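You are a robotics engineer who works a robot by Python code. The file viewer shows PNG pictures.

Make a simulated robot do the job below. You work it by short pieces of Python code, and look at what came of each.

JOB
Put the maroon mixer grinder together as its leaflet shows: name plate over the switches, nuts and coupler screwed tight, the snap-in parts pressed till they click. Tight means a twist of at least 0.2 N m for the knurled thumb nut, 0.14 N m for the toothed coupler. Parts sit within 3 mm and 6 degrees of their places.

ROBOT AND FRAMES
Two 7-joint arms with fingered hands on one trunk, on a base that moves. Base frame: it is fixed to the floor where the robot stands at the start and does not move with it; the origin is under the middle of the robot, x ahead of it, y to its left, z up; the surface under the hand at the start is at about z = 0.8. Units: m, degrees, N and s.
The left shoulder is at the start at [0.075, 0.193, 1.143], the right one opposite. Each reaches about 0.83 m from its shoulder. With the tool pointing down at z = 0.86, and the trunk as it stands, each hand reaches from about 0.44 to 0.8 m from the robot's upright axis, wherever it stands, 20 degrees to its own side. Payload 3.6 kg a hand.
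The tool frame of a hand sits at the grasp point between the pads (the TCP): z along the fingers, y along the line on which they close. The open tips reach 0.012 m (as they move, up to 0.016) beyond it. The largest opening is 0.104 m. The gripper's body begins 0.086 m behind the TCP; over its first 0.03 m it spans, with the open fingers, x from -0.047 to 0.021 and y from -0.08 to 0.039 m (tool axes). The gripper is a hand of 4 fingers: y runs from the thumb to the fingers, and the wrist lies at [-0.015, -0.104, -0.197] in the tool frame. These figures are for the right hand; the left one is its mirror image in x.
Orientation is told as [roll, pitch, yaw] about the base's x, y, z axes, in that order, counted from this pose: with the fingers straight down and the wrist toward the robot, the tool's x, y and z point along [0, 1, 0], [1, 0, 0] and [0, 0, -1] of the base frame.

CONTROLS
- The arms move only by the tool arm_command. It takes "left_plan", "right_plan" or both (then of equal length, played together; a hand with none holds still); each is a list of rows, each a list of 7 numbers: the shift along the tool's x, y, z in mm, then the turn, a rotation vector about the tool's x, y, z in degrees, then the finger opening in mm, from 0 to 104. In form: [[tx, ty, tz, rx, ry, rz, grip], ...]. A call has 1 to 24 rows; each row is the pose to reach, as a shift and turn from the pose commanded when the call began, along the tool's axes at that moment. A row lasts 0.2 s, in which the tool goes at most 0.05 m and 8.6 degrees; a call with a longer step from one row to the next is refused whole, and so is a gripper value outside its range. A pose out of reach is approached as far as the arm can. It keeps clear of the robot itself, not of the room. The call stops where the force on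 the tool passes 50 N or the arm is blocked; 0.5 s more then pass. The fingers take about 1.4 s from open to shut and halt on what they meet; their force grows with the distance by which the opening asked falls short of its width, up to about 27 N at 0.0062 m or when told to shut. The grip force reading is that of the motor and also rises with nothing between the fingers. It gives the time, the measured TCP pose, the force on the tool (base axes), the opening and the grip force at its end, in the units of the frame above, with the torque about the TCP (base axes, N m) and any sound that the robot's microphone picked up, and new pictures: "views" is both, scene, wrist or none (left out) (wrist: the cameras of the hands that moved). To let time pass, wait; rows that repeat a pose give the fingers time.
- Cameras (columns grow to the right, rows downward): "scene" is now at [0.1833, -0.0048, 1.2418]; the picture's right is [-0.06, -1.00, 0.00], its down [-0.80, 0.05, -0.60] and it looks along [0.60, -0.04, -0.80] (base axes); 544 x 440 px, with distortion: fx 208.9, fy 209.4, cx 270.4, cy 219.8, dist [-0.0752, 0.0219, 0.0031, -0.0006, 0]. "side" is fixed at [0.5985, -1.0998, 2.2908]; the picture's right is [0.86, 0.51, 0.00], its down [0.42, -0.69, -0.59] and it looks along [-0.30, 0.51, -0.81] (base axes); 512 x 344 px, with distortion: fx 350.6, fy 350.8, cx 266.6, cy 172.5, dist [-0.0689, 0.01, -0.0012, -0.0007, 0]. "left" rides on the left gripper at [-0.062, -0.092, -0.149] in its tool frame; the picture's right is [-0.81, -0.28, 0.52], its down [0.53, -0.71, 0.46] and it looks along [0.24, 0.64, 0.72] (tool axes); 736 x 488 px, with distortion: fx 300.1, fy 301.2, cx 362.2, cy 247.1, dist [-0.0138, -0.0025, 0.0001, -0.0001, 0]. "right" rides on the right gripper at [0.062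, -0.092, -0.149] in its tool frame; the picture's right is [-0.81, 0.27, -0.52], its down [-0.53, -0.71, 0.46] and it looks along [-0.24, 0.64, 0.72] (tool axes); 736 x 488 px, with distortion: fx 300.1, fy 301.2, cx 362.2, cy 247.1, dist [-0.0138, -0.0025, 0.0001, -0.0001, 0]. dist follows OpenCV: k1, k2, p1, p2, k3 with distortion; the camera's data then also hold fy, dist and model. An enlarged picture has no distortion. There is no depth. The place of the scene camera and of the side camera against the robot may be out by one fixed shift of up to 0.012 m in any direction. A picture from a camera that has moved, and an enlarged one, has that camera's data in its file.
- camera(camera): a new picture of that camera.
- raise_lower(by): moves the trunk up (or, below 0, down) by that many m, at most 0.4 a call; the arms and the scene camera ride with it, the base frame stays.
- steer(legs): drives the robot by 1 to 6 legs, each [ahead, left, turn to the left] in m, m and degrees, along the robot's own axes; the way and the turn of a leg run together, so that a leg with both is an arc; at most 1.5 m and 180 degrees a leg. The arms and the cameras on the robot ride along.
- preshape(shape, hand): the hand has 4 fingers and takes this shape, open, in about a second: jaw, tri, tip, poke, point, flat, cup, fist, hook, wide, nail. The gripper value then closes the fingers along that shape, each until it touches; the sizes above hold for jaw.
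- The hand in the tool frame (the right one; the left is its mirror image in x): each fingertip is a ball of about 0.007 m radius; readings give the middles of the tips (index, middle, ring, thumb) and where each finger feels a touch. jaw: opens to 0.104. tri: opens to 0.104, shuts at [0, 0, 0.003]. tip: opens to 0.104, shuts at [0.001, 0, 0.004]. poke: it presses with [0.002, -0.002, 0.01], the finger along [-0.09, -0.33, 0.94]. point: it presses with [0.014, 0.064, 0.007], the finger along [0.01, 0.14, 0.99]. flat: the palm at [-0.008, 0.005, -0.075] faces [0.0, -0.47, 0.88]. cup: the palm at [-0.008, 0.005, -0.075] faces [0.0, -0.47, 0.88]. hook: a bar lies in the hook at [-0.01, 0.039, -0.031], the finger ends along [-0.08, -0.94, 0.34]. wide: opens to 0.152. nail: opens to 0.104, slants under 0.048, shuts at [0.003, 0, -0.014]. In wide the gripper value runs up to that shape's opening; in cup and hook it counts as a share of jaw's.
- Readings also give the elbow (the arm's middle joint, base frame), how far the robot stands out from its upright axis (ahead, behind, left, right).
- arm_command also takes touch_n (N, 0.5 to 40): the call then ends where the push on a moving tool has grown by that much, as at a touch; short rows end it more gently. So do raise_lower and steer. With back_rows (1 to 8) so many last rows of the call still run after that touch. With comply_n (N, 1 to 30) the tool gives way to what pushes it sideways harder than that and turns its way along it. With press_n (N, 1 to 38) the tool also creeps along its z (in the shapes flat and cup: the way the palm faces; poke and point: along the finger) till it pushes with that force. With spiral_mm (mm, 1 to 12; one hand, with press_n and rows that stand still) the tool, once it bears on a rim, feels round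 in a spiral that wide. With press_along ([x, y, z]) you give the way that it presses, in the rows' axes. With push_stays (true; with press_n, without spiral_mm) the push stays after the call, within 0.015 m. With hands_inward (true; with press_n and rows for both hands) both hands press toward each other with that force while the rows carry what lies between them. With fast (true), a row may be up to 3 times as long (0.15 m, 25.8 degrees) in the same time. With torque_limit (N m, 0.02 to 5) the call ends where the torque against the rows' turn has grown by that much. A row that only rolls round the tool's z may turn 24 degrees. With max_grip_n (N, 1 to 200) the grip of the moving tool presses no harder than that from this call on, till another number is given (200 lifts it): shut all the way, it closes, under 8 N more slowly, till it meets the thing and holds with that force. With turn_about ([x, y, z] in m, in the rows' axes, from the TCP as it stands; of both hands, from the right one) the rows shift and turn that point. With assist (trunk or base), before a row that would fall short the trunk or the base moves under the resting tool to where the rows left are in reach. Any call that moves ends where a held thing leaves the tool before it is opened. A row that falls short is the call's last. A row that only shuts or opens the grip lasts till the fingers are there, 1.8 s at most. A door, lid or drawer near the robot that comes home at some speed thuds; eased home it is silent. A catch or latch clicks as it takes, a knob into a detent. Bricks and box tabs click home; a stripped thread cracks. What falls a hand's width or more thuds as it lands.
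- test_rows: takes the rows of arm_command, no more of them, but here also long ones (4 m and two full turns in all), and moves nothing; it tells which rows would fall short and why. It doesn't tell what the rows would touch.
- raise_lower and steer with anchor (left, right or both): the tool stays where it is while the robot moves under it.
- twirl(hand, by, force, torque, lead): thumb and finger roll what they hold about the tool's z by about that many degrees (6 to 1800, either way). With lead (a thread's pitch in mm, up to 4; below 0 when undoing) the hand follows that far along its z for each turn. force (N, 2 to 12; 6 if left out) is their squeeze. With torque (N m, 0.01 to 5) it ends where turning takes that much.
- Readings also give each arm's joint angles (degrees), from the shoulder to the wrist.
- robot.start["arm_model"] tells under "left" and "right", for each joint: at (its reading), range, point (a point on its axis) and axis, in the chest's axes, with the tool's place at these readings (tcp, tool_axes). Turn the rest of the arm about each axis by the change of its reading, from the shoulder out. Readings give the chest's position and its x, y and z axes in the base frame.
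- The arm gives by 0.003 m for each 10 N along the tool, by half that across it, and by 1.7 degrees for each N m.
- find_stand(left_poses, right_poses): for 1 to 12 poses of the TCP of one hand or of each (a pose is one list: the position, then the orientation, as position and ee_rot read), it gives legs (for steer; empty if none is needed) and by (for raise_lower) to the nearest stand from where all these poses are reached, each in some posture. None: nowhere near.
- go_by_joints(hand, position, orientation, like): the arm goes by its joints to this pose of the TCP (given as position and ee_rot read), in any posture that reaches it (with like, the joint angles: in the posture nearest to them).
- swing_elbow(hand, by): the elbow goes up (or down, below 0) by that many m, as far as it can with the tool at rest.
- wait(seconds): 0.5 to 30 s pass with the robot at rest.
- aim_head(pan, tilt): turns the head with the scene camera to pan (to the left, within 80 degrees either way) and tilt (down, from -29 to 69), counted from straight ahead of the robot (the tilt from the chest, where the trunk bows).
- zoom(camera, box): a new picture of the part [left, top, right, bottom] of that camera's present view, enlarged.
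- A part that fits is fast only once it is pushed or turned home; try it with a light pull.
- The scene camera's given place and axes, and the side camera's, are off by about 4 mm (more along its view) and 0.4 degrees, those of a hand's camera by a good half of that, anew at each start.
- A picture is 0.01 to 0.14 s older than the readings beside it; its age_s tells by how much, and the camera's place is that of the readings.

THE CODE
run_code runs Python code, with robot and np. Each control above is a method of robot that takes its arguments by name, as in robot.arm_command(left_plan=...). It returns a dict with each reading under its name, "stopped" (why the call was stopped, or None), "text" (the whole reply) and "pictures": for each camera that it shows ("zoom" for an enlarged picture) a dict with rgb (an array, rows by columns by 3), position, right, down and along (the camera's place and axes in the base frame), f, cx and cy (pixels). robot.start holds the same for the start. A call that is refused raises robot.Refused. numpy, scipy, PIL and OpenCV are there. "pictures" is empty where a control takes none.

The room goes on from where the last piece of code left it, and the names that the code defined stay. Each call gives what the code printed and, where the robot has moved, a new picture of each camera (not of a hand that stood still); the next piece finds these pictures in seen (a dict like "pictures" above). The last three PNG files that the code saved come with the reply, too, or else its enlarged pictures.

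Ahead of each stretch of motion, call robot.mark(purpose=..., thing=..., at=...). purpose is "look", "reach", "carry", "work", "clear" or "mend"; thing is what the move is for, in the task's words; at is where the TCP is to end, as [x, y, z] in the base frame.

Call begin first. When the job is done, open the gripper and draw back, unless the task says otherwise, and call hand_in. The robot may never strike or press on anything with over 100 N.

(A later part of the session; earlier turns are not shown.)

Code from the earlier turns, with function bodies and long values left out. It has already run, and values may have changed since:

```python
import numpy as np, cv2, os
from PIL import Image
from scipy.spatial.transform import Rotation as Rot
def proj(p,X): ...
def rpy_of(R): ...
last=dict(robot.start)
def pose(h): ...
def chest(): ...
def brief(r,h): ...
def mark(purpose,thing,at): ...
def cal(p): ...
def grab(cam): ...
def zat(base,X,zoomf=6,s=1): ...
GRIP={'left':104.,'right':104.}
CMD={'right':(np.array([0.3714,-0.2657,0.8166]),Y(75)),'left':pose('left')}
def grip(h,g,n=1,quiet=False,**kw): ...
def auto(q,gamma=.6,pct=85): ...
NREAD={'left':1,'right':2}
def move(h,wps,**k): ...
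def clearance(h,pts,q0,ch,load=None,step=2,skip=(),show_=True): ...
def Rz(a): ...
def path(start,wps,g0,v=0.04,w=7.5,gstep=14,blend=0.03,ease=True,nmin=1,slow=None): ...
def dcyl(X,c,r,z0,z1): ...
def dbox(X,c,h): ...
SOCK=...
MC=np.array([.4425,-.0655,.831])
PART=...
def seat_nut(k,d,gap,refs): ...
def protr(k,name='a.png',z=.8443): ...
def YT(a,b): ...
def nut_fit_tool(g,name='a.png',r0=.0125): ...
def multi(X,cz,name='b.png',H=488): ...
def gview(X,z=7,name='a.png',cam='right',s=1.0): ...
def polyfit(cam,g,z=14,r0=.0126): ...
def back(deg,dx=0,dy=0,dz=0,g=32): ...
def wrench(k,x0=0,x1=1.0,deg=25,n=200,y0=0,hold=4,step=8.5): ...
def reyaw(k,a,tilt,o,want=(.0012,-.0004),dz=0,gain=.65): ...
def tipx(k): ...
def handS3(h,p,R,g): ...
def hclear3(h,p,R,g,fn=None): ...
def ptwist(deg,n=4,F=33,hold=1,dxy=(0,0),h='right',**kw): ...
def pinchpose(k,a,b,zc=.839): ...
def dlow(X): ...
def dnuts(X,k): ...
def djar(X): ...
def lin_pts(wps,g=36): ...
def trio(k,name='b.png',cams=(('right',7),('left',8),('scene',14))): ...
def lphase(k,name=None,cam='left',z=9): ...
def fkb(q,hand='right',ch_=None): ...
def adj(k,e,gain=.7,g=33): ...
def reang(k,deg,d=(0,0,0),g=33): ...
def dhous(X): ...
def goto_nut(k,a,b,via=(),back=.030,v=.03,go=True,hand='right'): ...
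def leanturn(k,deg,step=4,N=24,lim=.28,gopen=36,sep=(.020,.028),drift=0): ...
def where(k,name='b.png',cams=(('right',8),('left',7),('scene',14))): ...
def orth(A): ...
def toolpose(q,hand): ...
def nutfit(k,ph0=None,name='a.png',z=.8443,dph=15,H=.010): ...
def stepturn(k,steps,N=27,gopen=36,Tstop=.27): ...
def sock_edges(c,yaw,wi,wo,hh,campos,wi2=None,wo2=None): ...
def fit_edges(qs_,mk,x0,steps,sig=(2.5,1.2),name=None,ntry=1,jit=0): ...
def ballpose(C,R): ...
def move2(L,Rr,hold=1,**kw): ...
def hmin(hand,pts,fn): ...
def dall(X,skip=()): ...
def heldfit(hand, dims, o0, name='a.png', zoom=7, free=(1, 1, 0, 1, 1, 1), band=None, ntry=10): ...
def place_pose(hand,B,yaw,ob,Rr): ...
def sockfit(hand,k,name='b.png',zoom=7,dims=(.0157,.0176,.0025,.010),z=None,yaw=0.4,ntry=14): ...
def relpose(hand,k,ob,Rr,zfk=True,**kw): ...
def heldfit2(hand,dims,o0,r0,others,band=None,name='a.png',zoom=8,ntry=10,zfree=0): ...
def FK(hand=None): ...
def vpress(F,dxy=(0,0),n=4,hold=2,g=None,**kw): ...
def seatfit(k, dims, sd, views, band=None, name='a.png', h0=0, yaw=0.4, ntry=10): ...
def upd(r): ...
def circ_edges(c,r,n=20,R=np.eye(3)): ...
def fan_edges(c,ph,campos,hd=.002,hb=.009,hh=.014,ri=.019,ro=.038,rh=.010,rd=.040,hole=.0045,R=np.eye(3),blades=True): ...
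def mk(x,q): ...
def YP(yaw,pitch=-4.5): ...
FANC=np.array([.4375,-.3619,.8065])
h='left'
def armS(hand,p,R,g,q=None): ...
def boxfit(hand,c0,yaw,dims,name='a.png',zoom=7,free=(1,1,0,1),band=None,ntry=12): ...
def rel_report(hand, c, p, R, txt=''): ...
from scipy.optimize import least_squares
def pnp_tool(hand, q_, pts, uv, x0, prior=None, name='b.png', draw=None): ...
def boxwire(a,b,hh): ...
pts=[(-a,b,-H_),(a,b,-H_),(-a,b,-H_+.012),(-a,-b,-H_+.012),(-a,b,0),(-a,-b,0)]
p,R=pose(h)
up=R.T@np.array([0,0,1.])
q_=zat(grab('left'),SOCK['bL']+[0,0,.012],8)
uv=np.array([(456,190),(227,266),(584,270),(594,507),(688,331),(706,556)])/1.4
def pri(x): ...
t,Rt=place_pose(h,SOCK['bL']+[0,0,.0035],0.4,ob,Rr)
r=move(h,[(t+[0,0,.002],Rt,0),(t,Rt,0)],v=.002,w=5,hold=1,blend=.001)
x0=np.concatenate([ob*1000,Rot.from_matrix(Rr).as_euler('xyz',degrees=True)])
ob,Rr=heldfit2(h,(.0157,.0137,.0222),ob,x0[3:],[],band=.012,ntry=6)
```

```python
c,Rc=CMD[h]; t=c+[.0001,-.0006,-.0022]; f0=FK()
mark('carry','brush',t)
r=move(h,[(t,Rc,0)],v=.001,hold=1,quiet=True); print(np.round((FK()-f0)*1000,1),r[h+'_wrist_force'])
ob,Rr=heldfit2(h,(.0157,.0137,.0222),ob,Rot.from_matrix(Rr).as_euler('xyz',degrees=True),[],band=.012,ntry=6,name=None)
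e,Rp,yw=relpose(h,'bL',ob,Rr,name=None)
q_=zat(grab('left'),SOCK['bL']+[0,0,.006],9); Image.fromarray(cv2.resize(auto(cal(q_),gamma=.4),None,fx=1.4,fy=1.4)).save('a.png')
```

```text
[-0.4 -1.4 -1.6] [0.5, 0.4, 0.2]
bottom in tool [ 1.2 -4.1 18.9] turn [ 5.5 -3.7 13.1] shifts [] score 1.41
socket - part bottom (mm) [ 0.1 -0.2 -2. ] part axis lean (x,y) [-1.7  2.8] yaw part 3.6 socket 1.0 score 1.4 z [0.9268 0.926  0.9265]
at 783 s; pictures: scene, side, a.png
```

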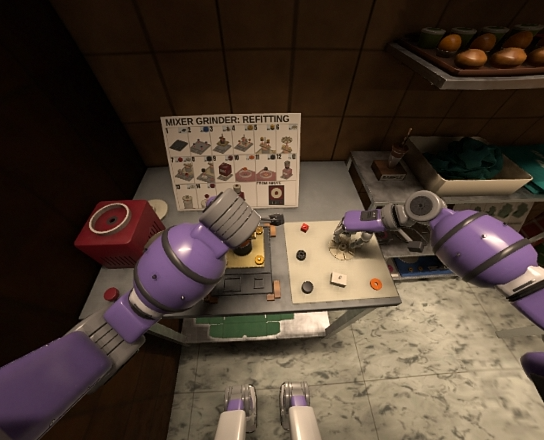

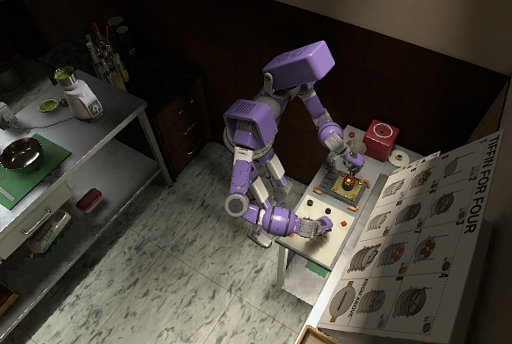

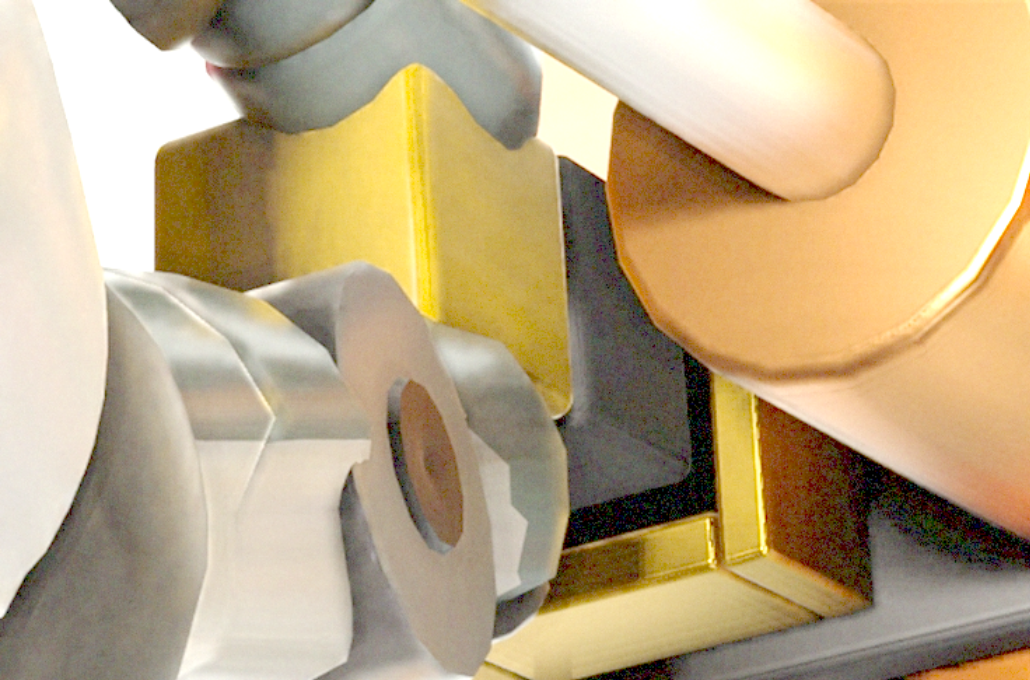

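```python
c,Rc=CMD[h]; f0=FK(); t=c+[0,0,-.0055]
mark('carry','brush',t)
r=move(h,[(t,Rc,0)],v=.0012,touch_n=3.5,quiet=True); print(r['stopped'],np.round((FK()-f0)*1000,1),r[h+'_wrist_force'],r[h+'_fingertips'])
q_=zat(grab('left'),SOCK['bL']+[0,0,.006],9); Image.fromarray(cv2.resize(auto(cal(q_),gamma=.4),None,fx=1.4,fy=1.4)).save('a.png')
```

```text
stopped in row 6 (left hand): the force on the tool changed by as much as was asked; the commanded pose now lies on the row's line, as far along as the tool got [ 0.2 -0.1 -2.6] [0.4, 0.3, 1.3] [[-0.0022, 0.0061, 0.0037], [0.0079, -0.0029, -0.055], [0.0251, -0.0054, -0.0629], [0.0043, -0.0117, 0.002]]
at 784 s; pictures: scene, side, a.png
```

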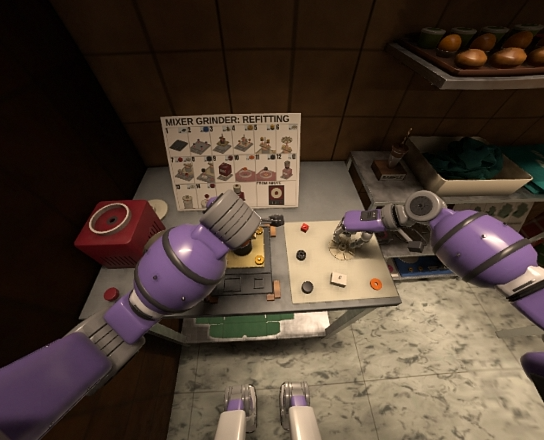

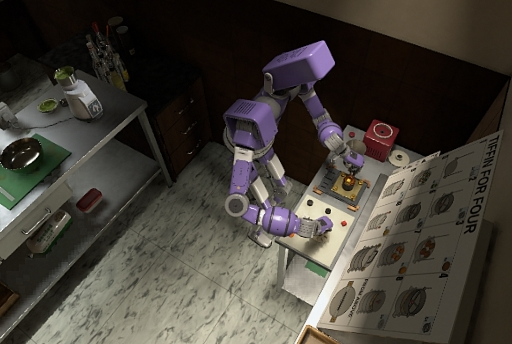

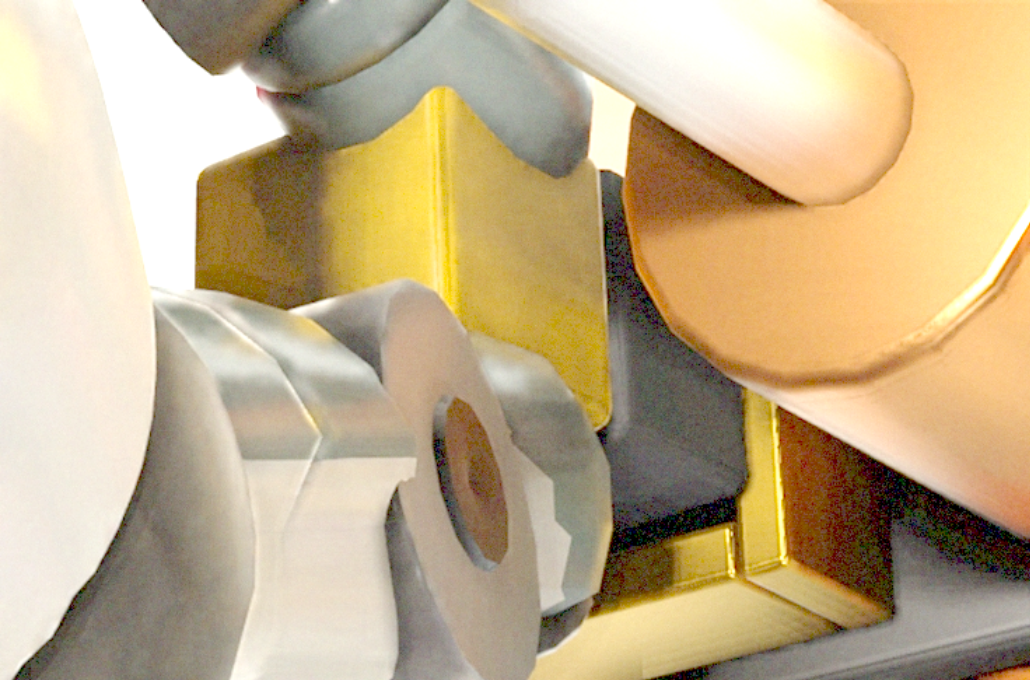

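```python
p,R=pose(h); f0=FK(); d=R.T@np.array([-.2,1.1,.3])
mark('carry','brush',p+[0,.001,0])
r=upd(robot.arm_command(left_plan=[[*(d*.5),0,0,0,0],[*d,0,0,0,0],[*d,0,0,0,0]])); CMD[h]=pose(h); print(np.round((FK()-f0)*1000,1),r[h+'_wrist_force'],r[h+'_fingertips'])
q_=zat(grab('left'),SOCK['bL']+[0,0,.006],9); Image.fromarray(cv2.resize(auto(cal(q_),gamma=.4),None,fx=1.4,fy=1.4)).save('a.png')
```

```text
[-0.1  1.3 -0.4] [-1.4, 0.7, 1.1] [[-0.0022, 0.0061, 0.0037], [0.0079, -0.0029, -0.055], [0.0251, -0.0054, -0.0629], [0.0043, -0.0117, 0.002]]
at 785 s; pictures: scene, side, a.png
```

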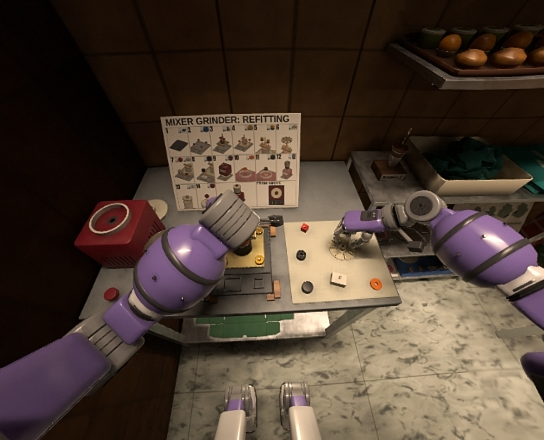

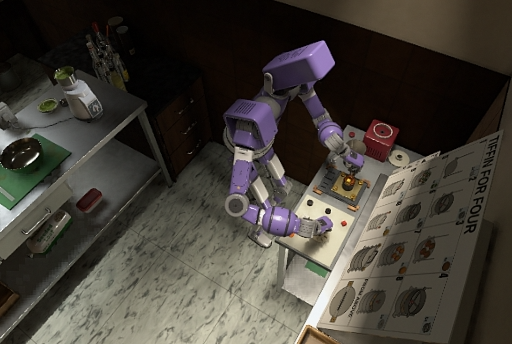

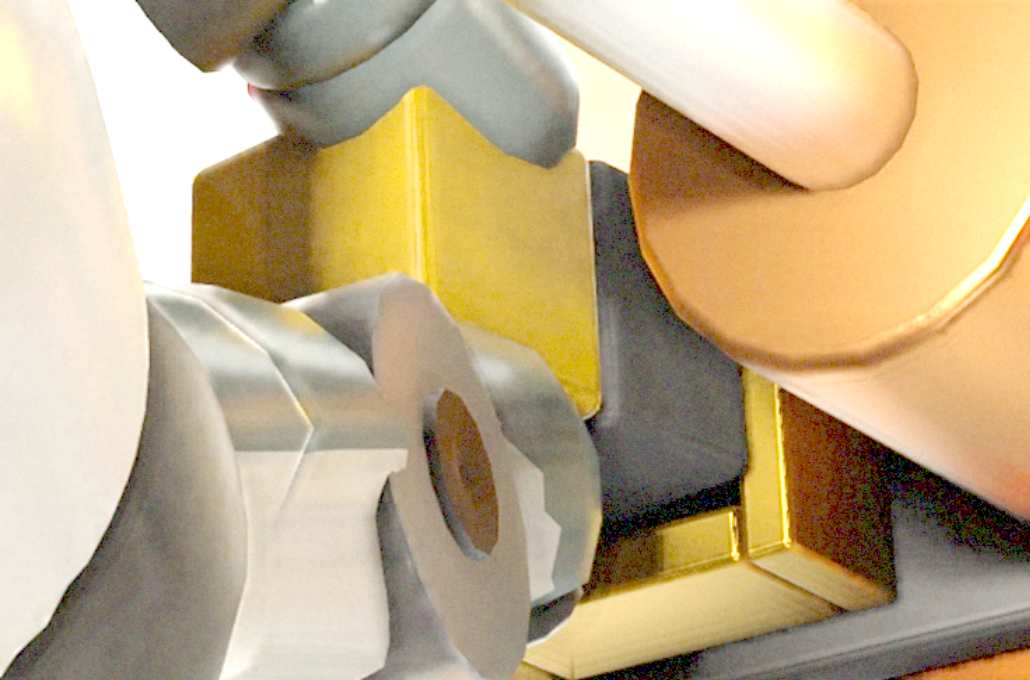

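```python
p,R=pose(h); f0=FK(); d1=R.T@np.array([0,0,2.0]); d=R.T@np.array([-.2,.8,2.0])
mark('carry','brush',p+[0,.001,.002])
r=upd(robot.arm_command(left_plan=[[*d1,0,0,0,0],[*d1,0,0,0,0],[*d,0,0,0,0],[*d,0,0,0,0]])); CMD[h]=pose(h); print(np.round((FK()-f0)*1000,1),r[h+'_wrist_force'],r[h+'_fingertips'],r.get(h+'_touch'))
bs=[heldfit2(h,(.0157,.0137,.0222),[x_,-.004,.0187],(5,ry,13),[],band=.012,ntry=6,name=nm) for x_,ry,nm in ((-.001,-10,'b.png'),(0,-7,None))]
ob,Rr=bs[0]
e,Rp,yw=relpose(h,'bL',ob,Rr,name=None)
q_=zat(grab('left'),SOCK['bL']+[0,0,.006],9); Image.fromarray(cv2.resize(auto(cal(q_),gamma=.4),None,fx=1.4,fy=1.4)).save('a.png')
```

```text
[ 0.4 -0.1  2.5] [-0.1, -0.5, -0.3] [[-0.0022, 0.0061, 0.0037], [0.0079, -0.0029, -0.055], [0.0251, -0.0054, -0.0629], [0.0041, -0.0127, 0.003]] [[-0.0022, 0.0032, 0.0038], None, None, [0.0033, -0.0092, 0.0031]]
bottom in tool [ 0.9 -3.9 18.7] turn [ 5.4 -5.1 13.7] shifts [] score 1.37
bottom in tool [ 1.  -3.7 18.7] turn [ 5.6 -4.8 11.9] shifts [] score 1.36
socket - part bottom (mm) [ 0.  -1.3 -1. ] part axis lean (x,y) [-1.6  1.6] yaw part 2.8 socket 0.4 score 1.43 z [0.9249 0.9246 0.9259]
at 786 s; pictures: scene, side, b.png, a.png
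```

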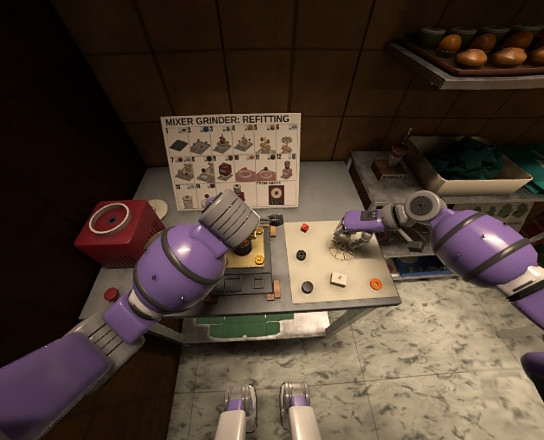

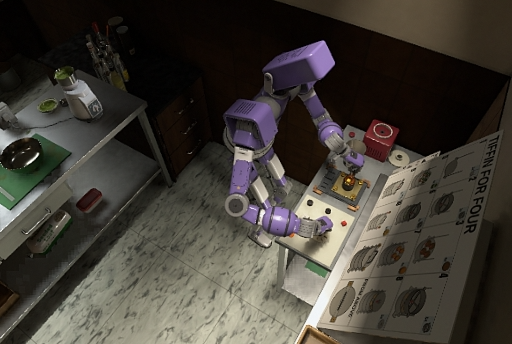

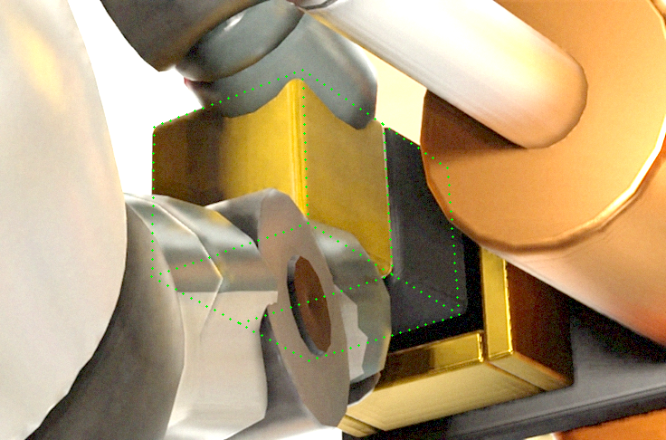

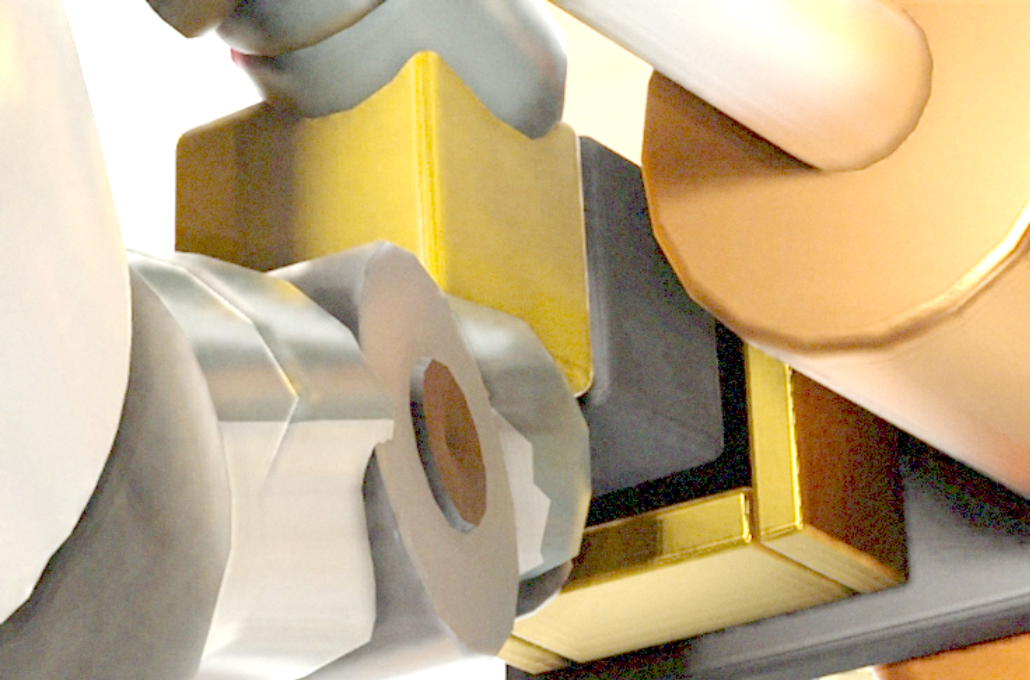

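```python
q_=zat(grab('left'),SOCK['bL']+[0,0,.006],9); q=cal(q_); p,R=toolpose(q_,h)
def linedist(q,A,B,uv):
    a,b=proj(q,np.array([A,B])); d=(b-a)/np.linalg.norm(b-a); n=np.array([-d[1],d[0]]); return (np.array(uv)/1.4-a)@n
# brush edges in its own base-like frame: x toward the index, y to the left, z up, origin bottom centre
A_,B_,H_,Hb=.00695,.00795,.0222,.0102; s_=.0002
BE=[(((A_-s_,-B_,H_-s_),(A_-s_,B_,H_-s_)),[(200,127),(260,104)]),          # far top edge
    (((A_,B_-s_,H_-s_),(-A_,B_-s_,H_-s_)),[(177,160),(176,245)]),          # left top edge
    (((A_,-B_+s_,H_-s_),(-A_,-B_+s_,H_-s_)),[(426,80),(436,270)]),        # right top edge (highlight)
    (((A_-s_,-B_+s_,H_),(A_-s_,-B_+s_,0)),[(445,63),(570,127),(635,163)]),     # far right upright
    (((A_,-B_,Hb),(-A_,-B_,Hb)),[(580,160),(592,380)]),                # band, right face
    (((A_,-B_+s_,s_),(-A_,-B_+s_,s_)),[(716,330),(723,445)]),              # right bottom
    (((-A_+s_,B_,s_),(-A_+s_,-B_,s_)),[(594,502),(705,469)]),              # near bottom
    (((-A_,B_,Hb),(-A_,-B_,Hb)),[(582,397)])]
a,b,w=.0157/2,.0176/2,.0025
SE=[(((-a,b,0),(-a,-b,0)),[(592,527),(738,489)]),(((a,-b,0),(-a,-b,0)),[(746,350),(751,480)]),
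    (((a,-b-w+s_,0),(-a,-b-w+s_,0)),[(791,375),(799,515)]),(((-a-w+s_,b,0),(-a-w+s_,-b,0)),[(580,588),(745,541)]),
    (((a,-b-w,-.01),(-a,-b-w,-.01)),[(903,470),(906,575)]),(((-a-w,b,-.01),(-a-w,-b,-.01)),[(575,663),(850,595)])]
def res_s(x): c=SOCK['bL']+[x[0]/1000,x[1]/1000,0]; return np.concatenate([linedist(q,c+Rz(x[2])@np.array(e[0]),c+Rz(x[2])@np.array(e[1]),uv) for e,uv in SE])
ss=least_squares(res_s,[0,0,0.4]); cS=SOCK['bL']+[ss.x[0]/1000,ss.x[1]/1000,0]; print('socket',np.round(ss.x,2),np.round(ss.fun,1))
for g in (1.2,2.2,3.2):
    def res_b(x):
        Rw=Rot.from_euler('xyz',x[2:5],degrees=True).as_matrix(); c=cS+[x[0]/1000,x[1]/1000,g/1000]
        return np.concatenate([linedist(q,c+Rw@np.array(e[0]),c+Rw@np.array(e[1]),uv) for e,uv in BE])
    sb=least_squares(res_b,[0,0,0,0,0]); Rw=Rot.from_euler('xyz',sb.x[2:5],degrees=True).as_matrix(); c=cS+[sb.x[0]/1000,sb.x[1]/1000,g/1000]
    mid=R.T@(c+Rw[:,2]*.0152-p)
    print('gap',g,'brush rel socket',np.round(sb.x,1),'rms',round(np.sqrt(np.mean(sb.fun**2)),2),'axis at pinch in tool',np.round(mid*1000,1),'bottom z tool',round((R.T@(c-p))[2]*1000,1))
```

```text
socket [-0.43 -0.97  0.05] [-2.4 -2.2  0.   2.  -2.5 -1.5  5.8  2.3 -1.1  3.  -1.1 -2.4]
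gap 1.2 brush rel socket [-0.3 -0.1 -2.5  1.9  1.9] rms 4.04 axis at pinch in tool [ 1.6 -2.9  3. ] bottom z tool 17.9
gap 2.2 brush rel socket [-0.7 -0.7 -2.3  1.6  1.9] rms 3.5 axis at pinch in tool [ 1.2 -3.5  1.9] bottom z tool 16.8
gap 3.2 brush rel socket [-1.2 -1.4 -2.1  1.4  1.9] rms 3.18 axis at pinch in tool [ 0.8 -4.1  0.8] bottom z tool 15.7
at 786 s; pictures: 2076_zoom.png
```

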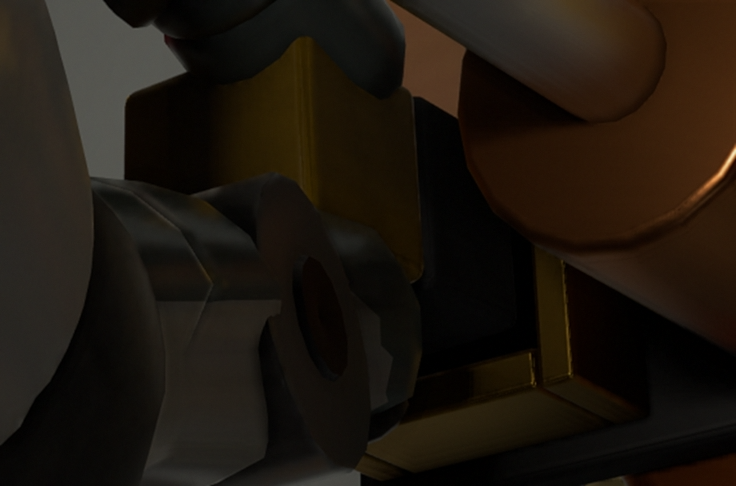

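```python
def micro(d,n=2,hold=1,zoomat=None,zoom=9,rot=0,gam=.4,**kw):
    p,R=pose(h); f0=FK(); dd=R.T@np.array(d,float); rv=R.T@np.array([0,0,rot])
    rows=[[*(dd*(i+1)/n),*(rv*(i+1)/n),GRIP[h]] for i in range(n)]; rows+=[rows[-1]]*hold
    r=upd(robot.arm_command(**{h+'_plan':rows},**kw)); c,Rc=CMD[h]; CMD[h]=(c+np.array(d)/1000,Rz(rot)@Rc) if not r['stopped'] else pose(h)
    print('t',r['time_s'],'stop',(r['stopped'] or '')[:30],'moved',np.round((FK()-f0)*1000,1),'F',r[h+'_wrist_force'],'tips',r[h+'_fingertips'][0],r[h+'_fingertips'][3])
    if zoomat is not None:
        q_=zat(grab(h),np.array(zoomat),zoom); Image.fromarray(cv2.resize(auto(cal(q_),gamma=gam),None,fx=1.4,fy=1.4)).save('a.png')
    return r
mark('carry','brush',pose(h)[0]-[0,0,.001])
r=micro((.1,.7,-.7),rot=-1.0,zoomat=SOCK['bL']+[0,0,.006])
```

```text
t 786.6 stop  moved [-0.2  1.7 -0.3] F [-0.1, 0.1, -0.5] tips [-0.0022, 0.0061, 0.0037] [0.0041, -0.0127, 0.003]
at 787 s; pictures: scene, side, a.png
```

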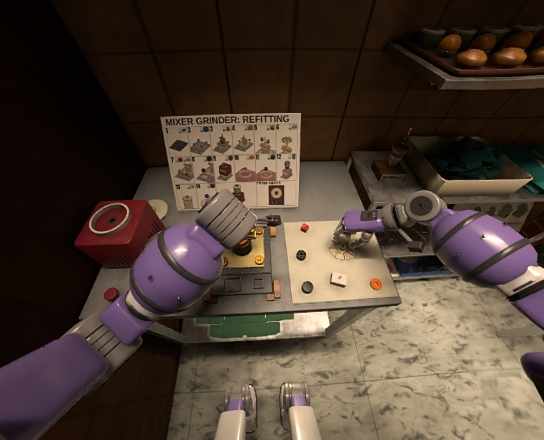

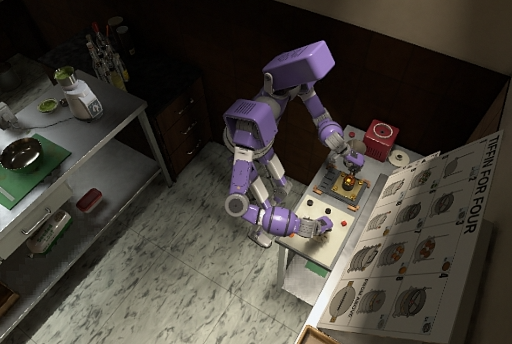

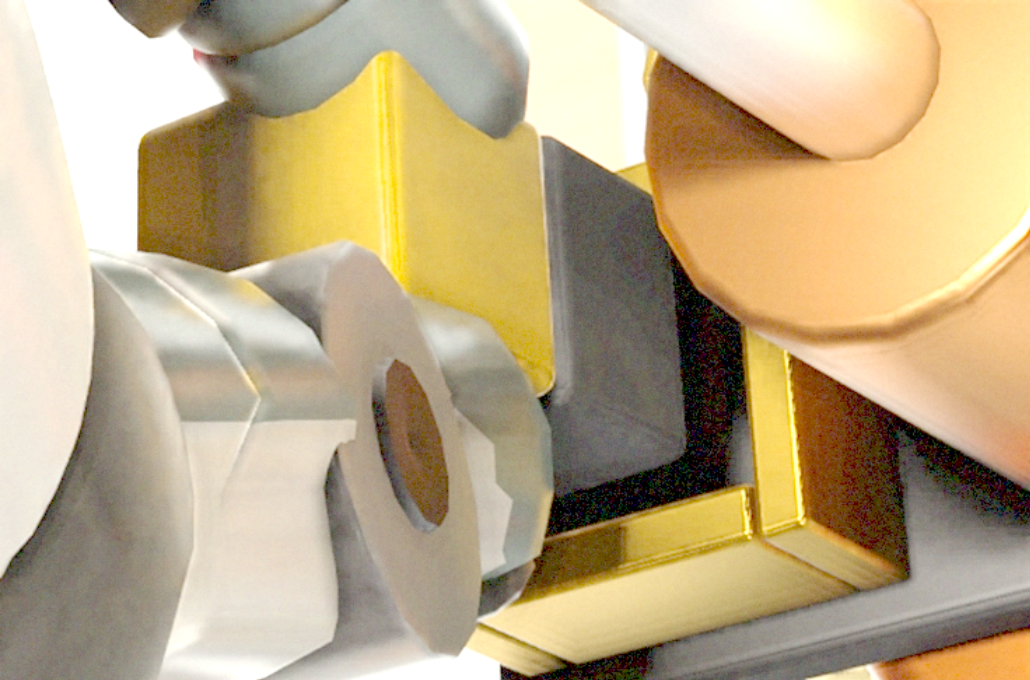

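```python
r=micro((0,-.55,-.8),zoomat=SOCK['bL']+[0,0,.006])
```

```text
t 787.3 stop  moved [-1.  0. -1.] F [0.0, -0.1, 0.4] tips [-0.0022, 0.0061, 0.0037] [0.0041, -0.0127, 0.003]
at 787 s; pictures: scene, side, a.png
```

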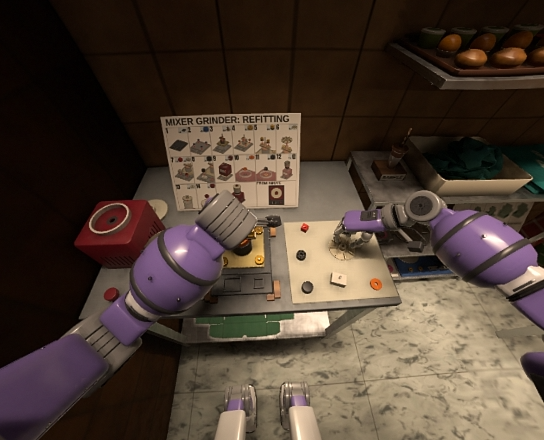

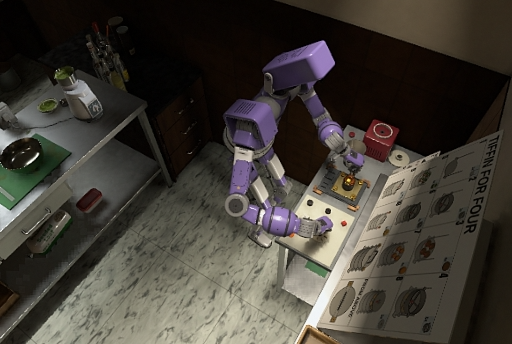

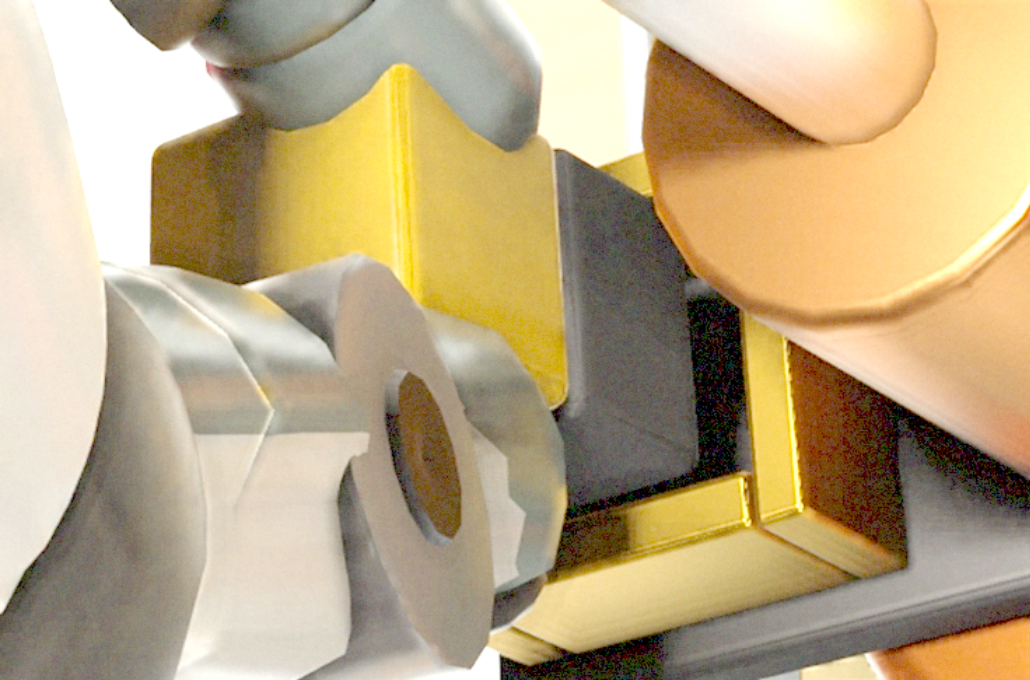

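```python
r=micro((.4,-.6,0),zoomat=SOCK['bL']+[0,0,.006])
```

```text
t 788.1 stop  moved [ 1.1 -0.8 -0.1] F [-0.1, -0.8, -0.1] tips [-0.0022, 0.0061, 0.0037] [0.0041, -0.0127, 0.003]
at 788 s; pictures: scene, side, a.png
```

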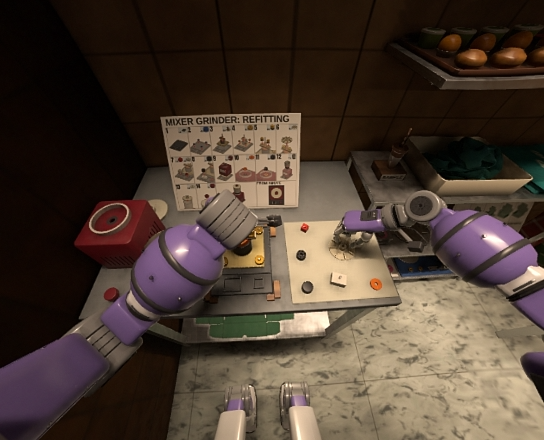

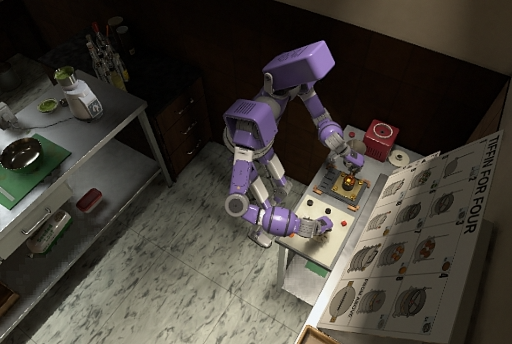

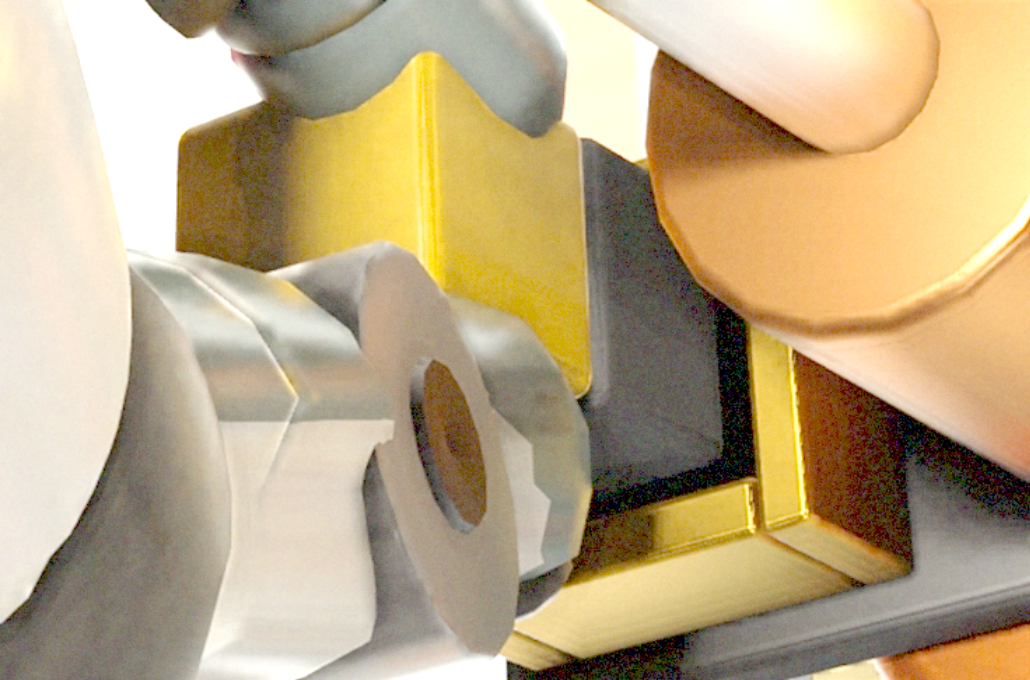

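```python
r=micro((0,0,-5),n=5,hold=0,touch_n=3.5,zoomat=SOCK['bL']+[0,0,.006])
```

```text
t 789.6 stop  moved [-0.3 -0.  -5.3] F [0.6, 0.1, -0.2] tips [-0.0022, 0.0061, 0.0037] [0.0041, -0.0127, 0.003]
at 790 s; pictures: scene, left, side, a.png
```

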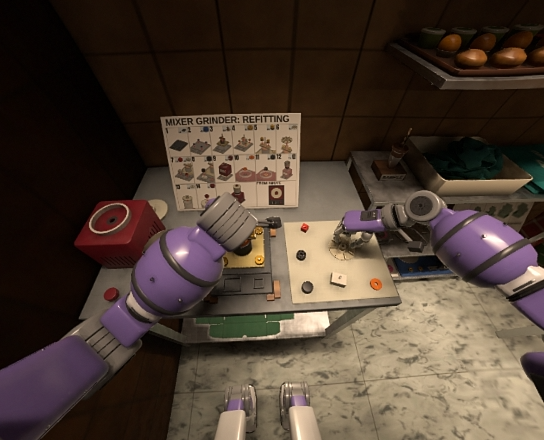

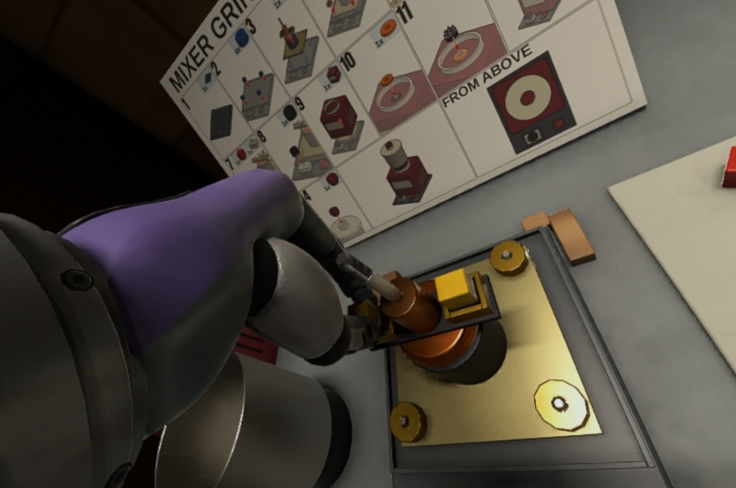

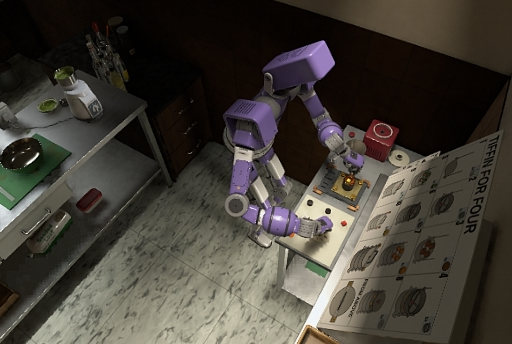

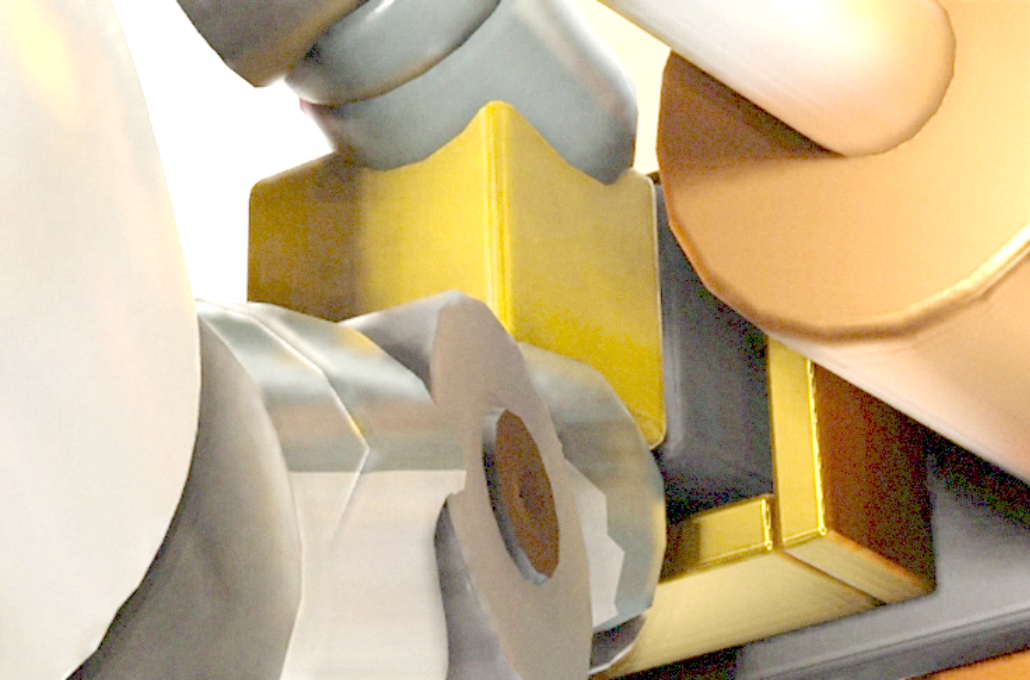

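```python
mark('carry','brush',pose(h)[0]-[0,0,.005])
r=micro((0,0,-6),n=4,hold=0,touch_n=4)
CMD[h]=(.5*FK()+.5*pose(h)[0],pose(h)[1]); c,Rc=CMD[h]; print(c)
r=grip(h,22,quiet=True,max_grip_n=8)
multi(SOCK['bL']+[0,0,.008],(('left',7),('side',36)),'a.png',H=440)
```

```text
*** HEARD snap at 791.0
t 791.0 stop stopped in row 4 (left hand):  moved [-0.1  0.3 -3.1] F [-0.4, -0.4, 1.4] tips [-0.0022, 0.0061, 0.0037] [0.0019, -0.0122, 0.0022]
[ 0.4457 -0.0365  0.9158]
at 793 s; pictures: scene, left, side, a.png
```

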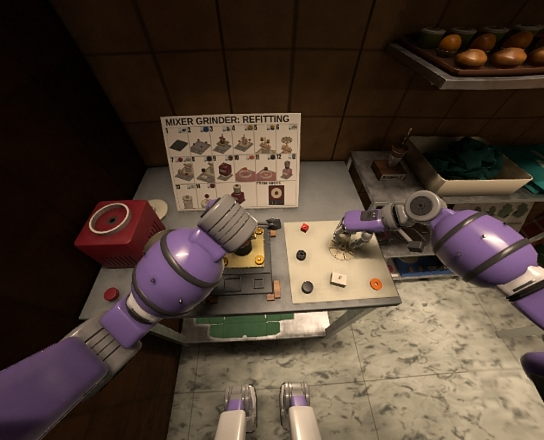

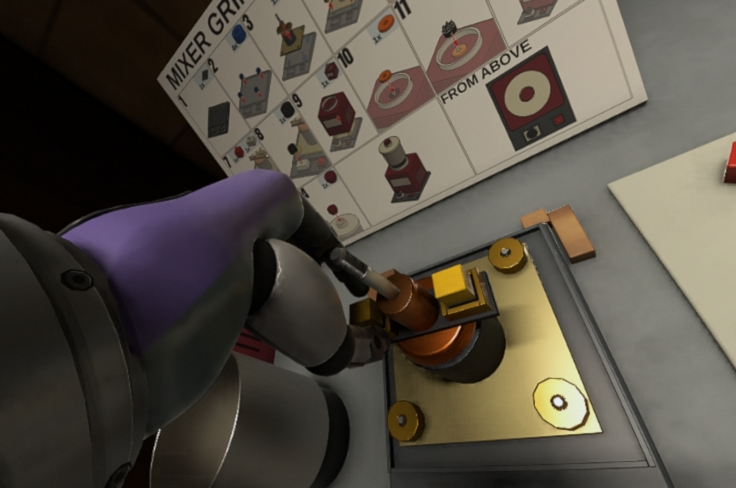

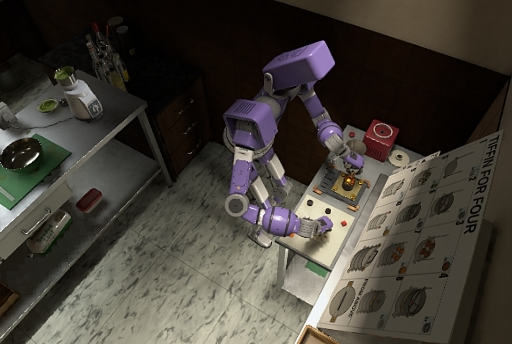

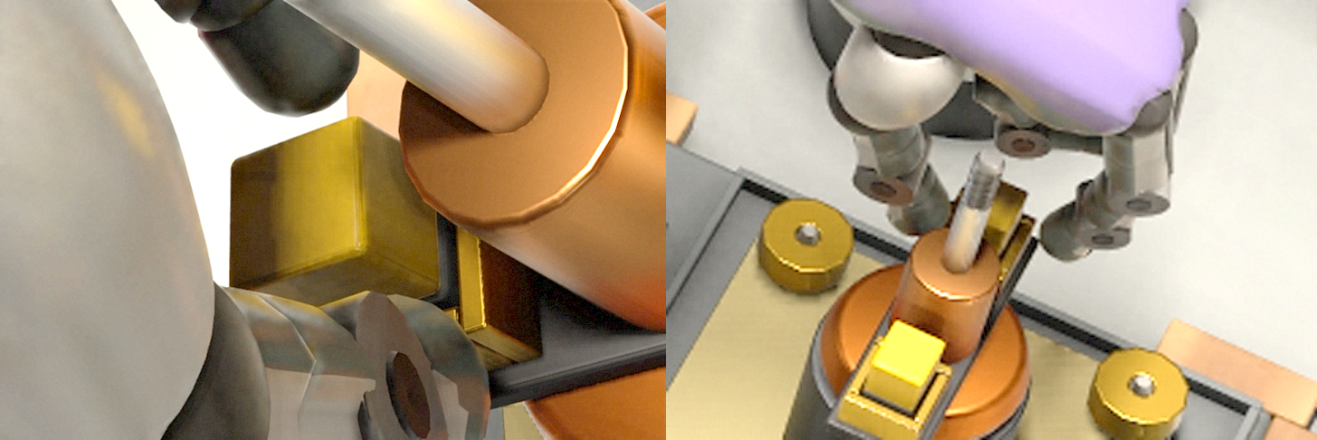

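```python
def dmotor(X):
    z=MC[2]
    return min(dcyl(X,MC,.0275,z,z+.058),dbox(X,MC+[0,0,.0685],np.array([.0123,.041,.0065])),dbox(X,MC+[0,0,.075],np.array([.008,.037,.0135])),dcyl(X,MC,.011,z,z+.0956),dcyl(X,MC,.004,z,z+.141))
PART.pop('br1',None); PART.pop('br2',None)
CMD['left']=(.5*FK('left')+.5*pose('left')[0],pose('left')[1]); c,Rc=CMD['left']
WL=[(c+[0,.001,.024],Rc,24),(c+[.004,.035,.045],Rc,28),(np.array([.485,.065,.975]),YT(-50,-10),36)]; sl=[.35,.8,1]
pts=path(CMD['left'],WL,22,v=.035,slow=sl,blend=.015); print(hmin('left',pts,dall)); _=clearance('left',pts,np.array(last['left_joint angles']),chest(),show_=False,skip=('motor',))
def fanfit(hand,c0,ph,name='a.png',zoom=3.2,free=(1,1,0,1)):
    q_=zat(grab(hand),c0+[0,0,.005],zoom); q=cal(q_); p,R=toolpose(q_,hand)
    x,s,_=fit_edges([q],lambda x,q:fan_edges(c0+x[:3]/1000,ph+x[3],q['position'],.002,.0098,.014,.0202,.039,.0101,.0402),[0,0,0,0],np.array([1,1,1,1.])*free,sig=(5,2.5,1.3),ntry=8,jit=1.3,name=name)
    return c0+x[:3]/1000,ph+x[3],p,R,s
c,ph,p,R,s=fanfit('right',FANC,-1.5); e=rel_report('right',c+[0,0,.014],p,R,f'phase {ph:.1f} score {s:.2f}')
```

```text
[(-1, 'tip'), (3, 'tip'), (13, 'tip'), (30, 'tip'), (39, 'tip'), (47, 'tip'), (48, 'tip'), (44, 'tip'), (41, 'tip'), (39, 'tip'), (38, 'tip'), (38, 'tip'), (39, 'tip'), (41, 'tip'), (41, 'tip')]
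  min: wall/elbow@12 40, back/mcp@14 321, leaf/ringf@14 159, housing/tip@14 112, jar/tip@10 41, table/elbow@1 141, trunk/@0 128 | margin 6 err 0.1
thing - pinch point (base, mm) [  2.8  -1.3 -18.6] in tool [-3.  -1.5 18.6] phase -1.7 score 2.42 z [0.8432 0.8436 0.8418]
at 793 s; pictures: a.png
```

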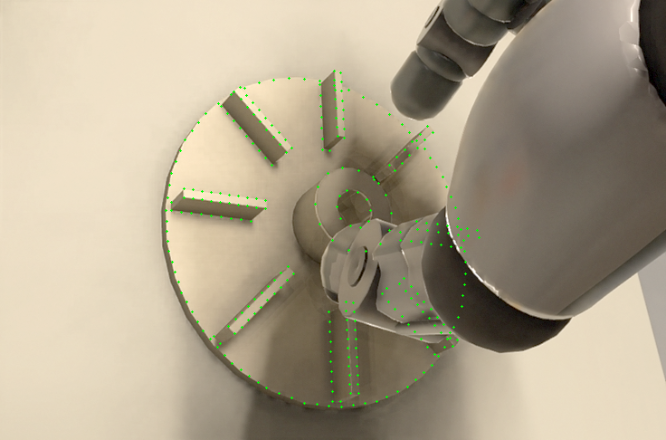

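```python
h='right'; c,Rc=CMD[h]; t=c+[.0022,-.001,-.016]
WR=[(c+[.0022,-.001,-.004],Rc,28),(t,Rc,27)]
mark('reach','fan',t)
r=move2((WL,dict(v=.035,slow=sl,blend=.015)),(WR,dict(v=.003,blend=.002)))
c,ph,p,R,s=fanfit('right',FANC,-1.5); e=rel_report('right',c+[0,0,.014],p,R,f'phase {ph:.1f} score {s:.2f}')
qs=grab('scene'); ql=grab('left')
Image.fromarray(np.hstack([auto(cal(zat(qs,MC+[0,0,.09],13))),cv2.resize(auto(cal(zat(ql,MC+[0,0,.10],5))),(664,440))])).save('b.png')
```

```text
t=795.9 stop=None pos=[0.486, 0.0655, 0.9768] rot=[-10.4, 0.1, -50.1] F=[-0.1, 0.3, -0.1] T=[0.03, -0.02, -0.01] w=0.0342 g=0.1
   q=[50.0, 38.5, -19.7, 98.8, 71.9, -84.5, -19.3] elbow=[0.2013, 0.2623, 1.0629]
   > left joints allow a turn about the tool's z of: [150.0, -180.0]
   > right joints allow a turn about the tool's z of: [290.0, -140.0]
t=795.9 stop=None pos=[0.4399, -0.361, 0.8279] rot=[-0.1, -4.5, 66.1] F=[0.8, 1.5, 2.8] T=[-0.08, 0.06, -0.01] w=0.0266 g=0.0
   q=[34.5, 51.3, -30.0, 89.6, 88.6, -57.4, -60.9] elbow=[0.128, -0.545, 1.0716]
   > right_touch: [-, -, -, [0.0029, -0.0237, 0.0082]]
   > left joints allow a turn about the tool's z of: [150.0, -180.0]
   > right joints allow a turn about the tool's z of: [290.0, -140.0]
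thing - pinch point (base, mm) [-3.2 -5.8 -2.7] in tool [ 0.6 -6.8  2.1] phase -0.7 score 1.83 z [0.8269 0.8279 0.826 ]
Traceback (most recent call last):
  File "code290", line 7, in <module>
    Image.fromarray(np.hstack([auto(cal(zat(qs,MC+[0,0,.09],13))),cv2.resize(auto(cal(zat(ql,MC+[0,0,.10],5))),(664,440))])).save('b.png')
                    ~~~~~~~~~^^^^^^^^^^^^^^^^^^^^^^^^^^^^^^^^^^^^^^^^^^^^^^^^^^^^^^^^^^^^^^^^^^^^^^^^^^^^^^^^^^^^^^^^^^^^^^
ValueError: all the input array dimensions except for the concatenation axis must match exactly, but along dimension 0, the array at index 0 has size 442 and the array at index 1 has size 440
at 796 s; pictures: scene, right, left, side, a.png
```

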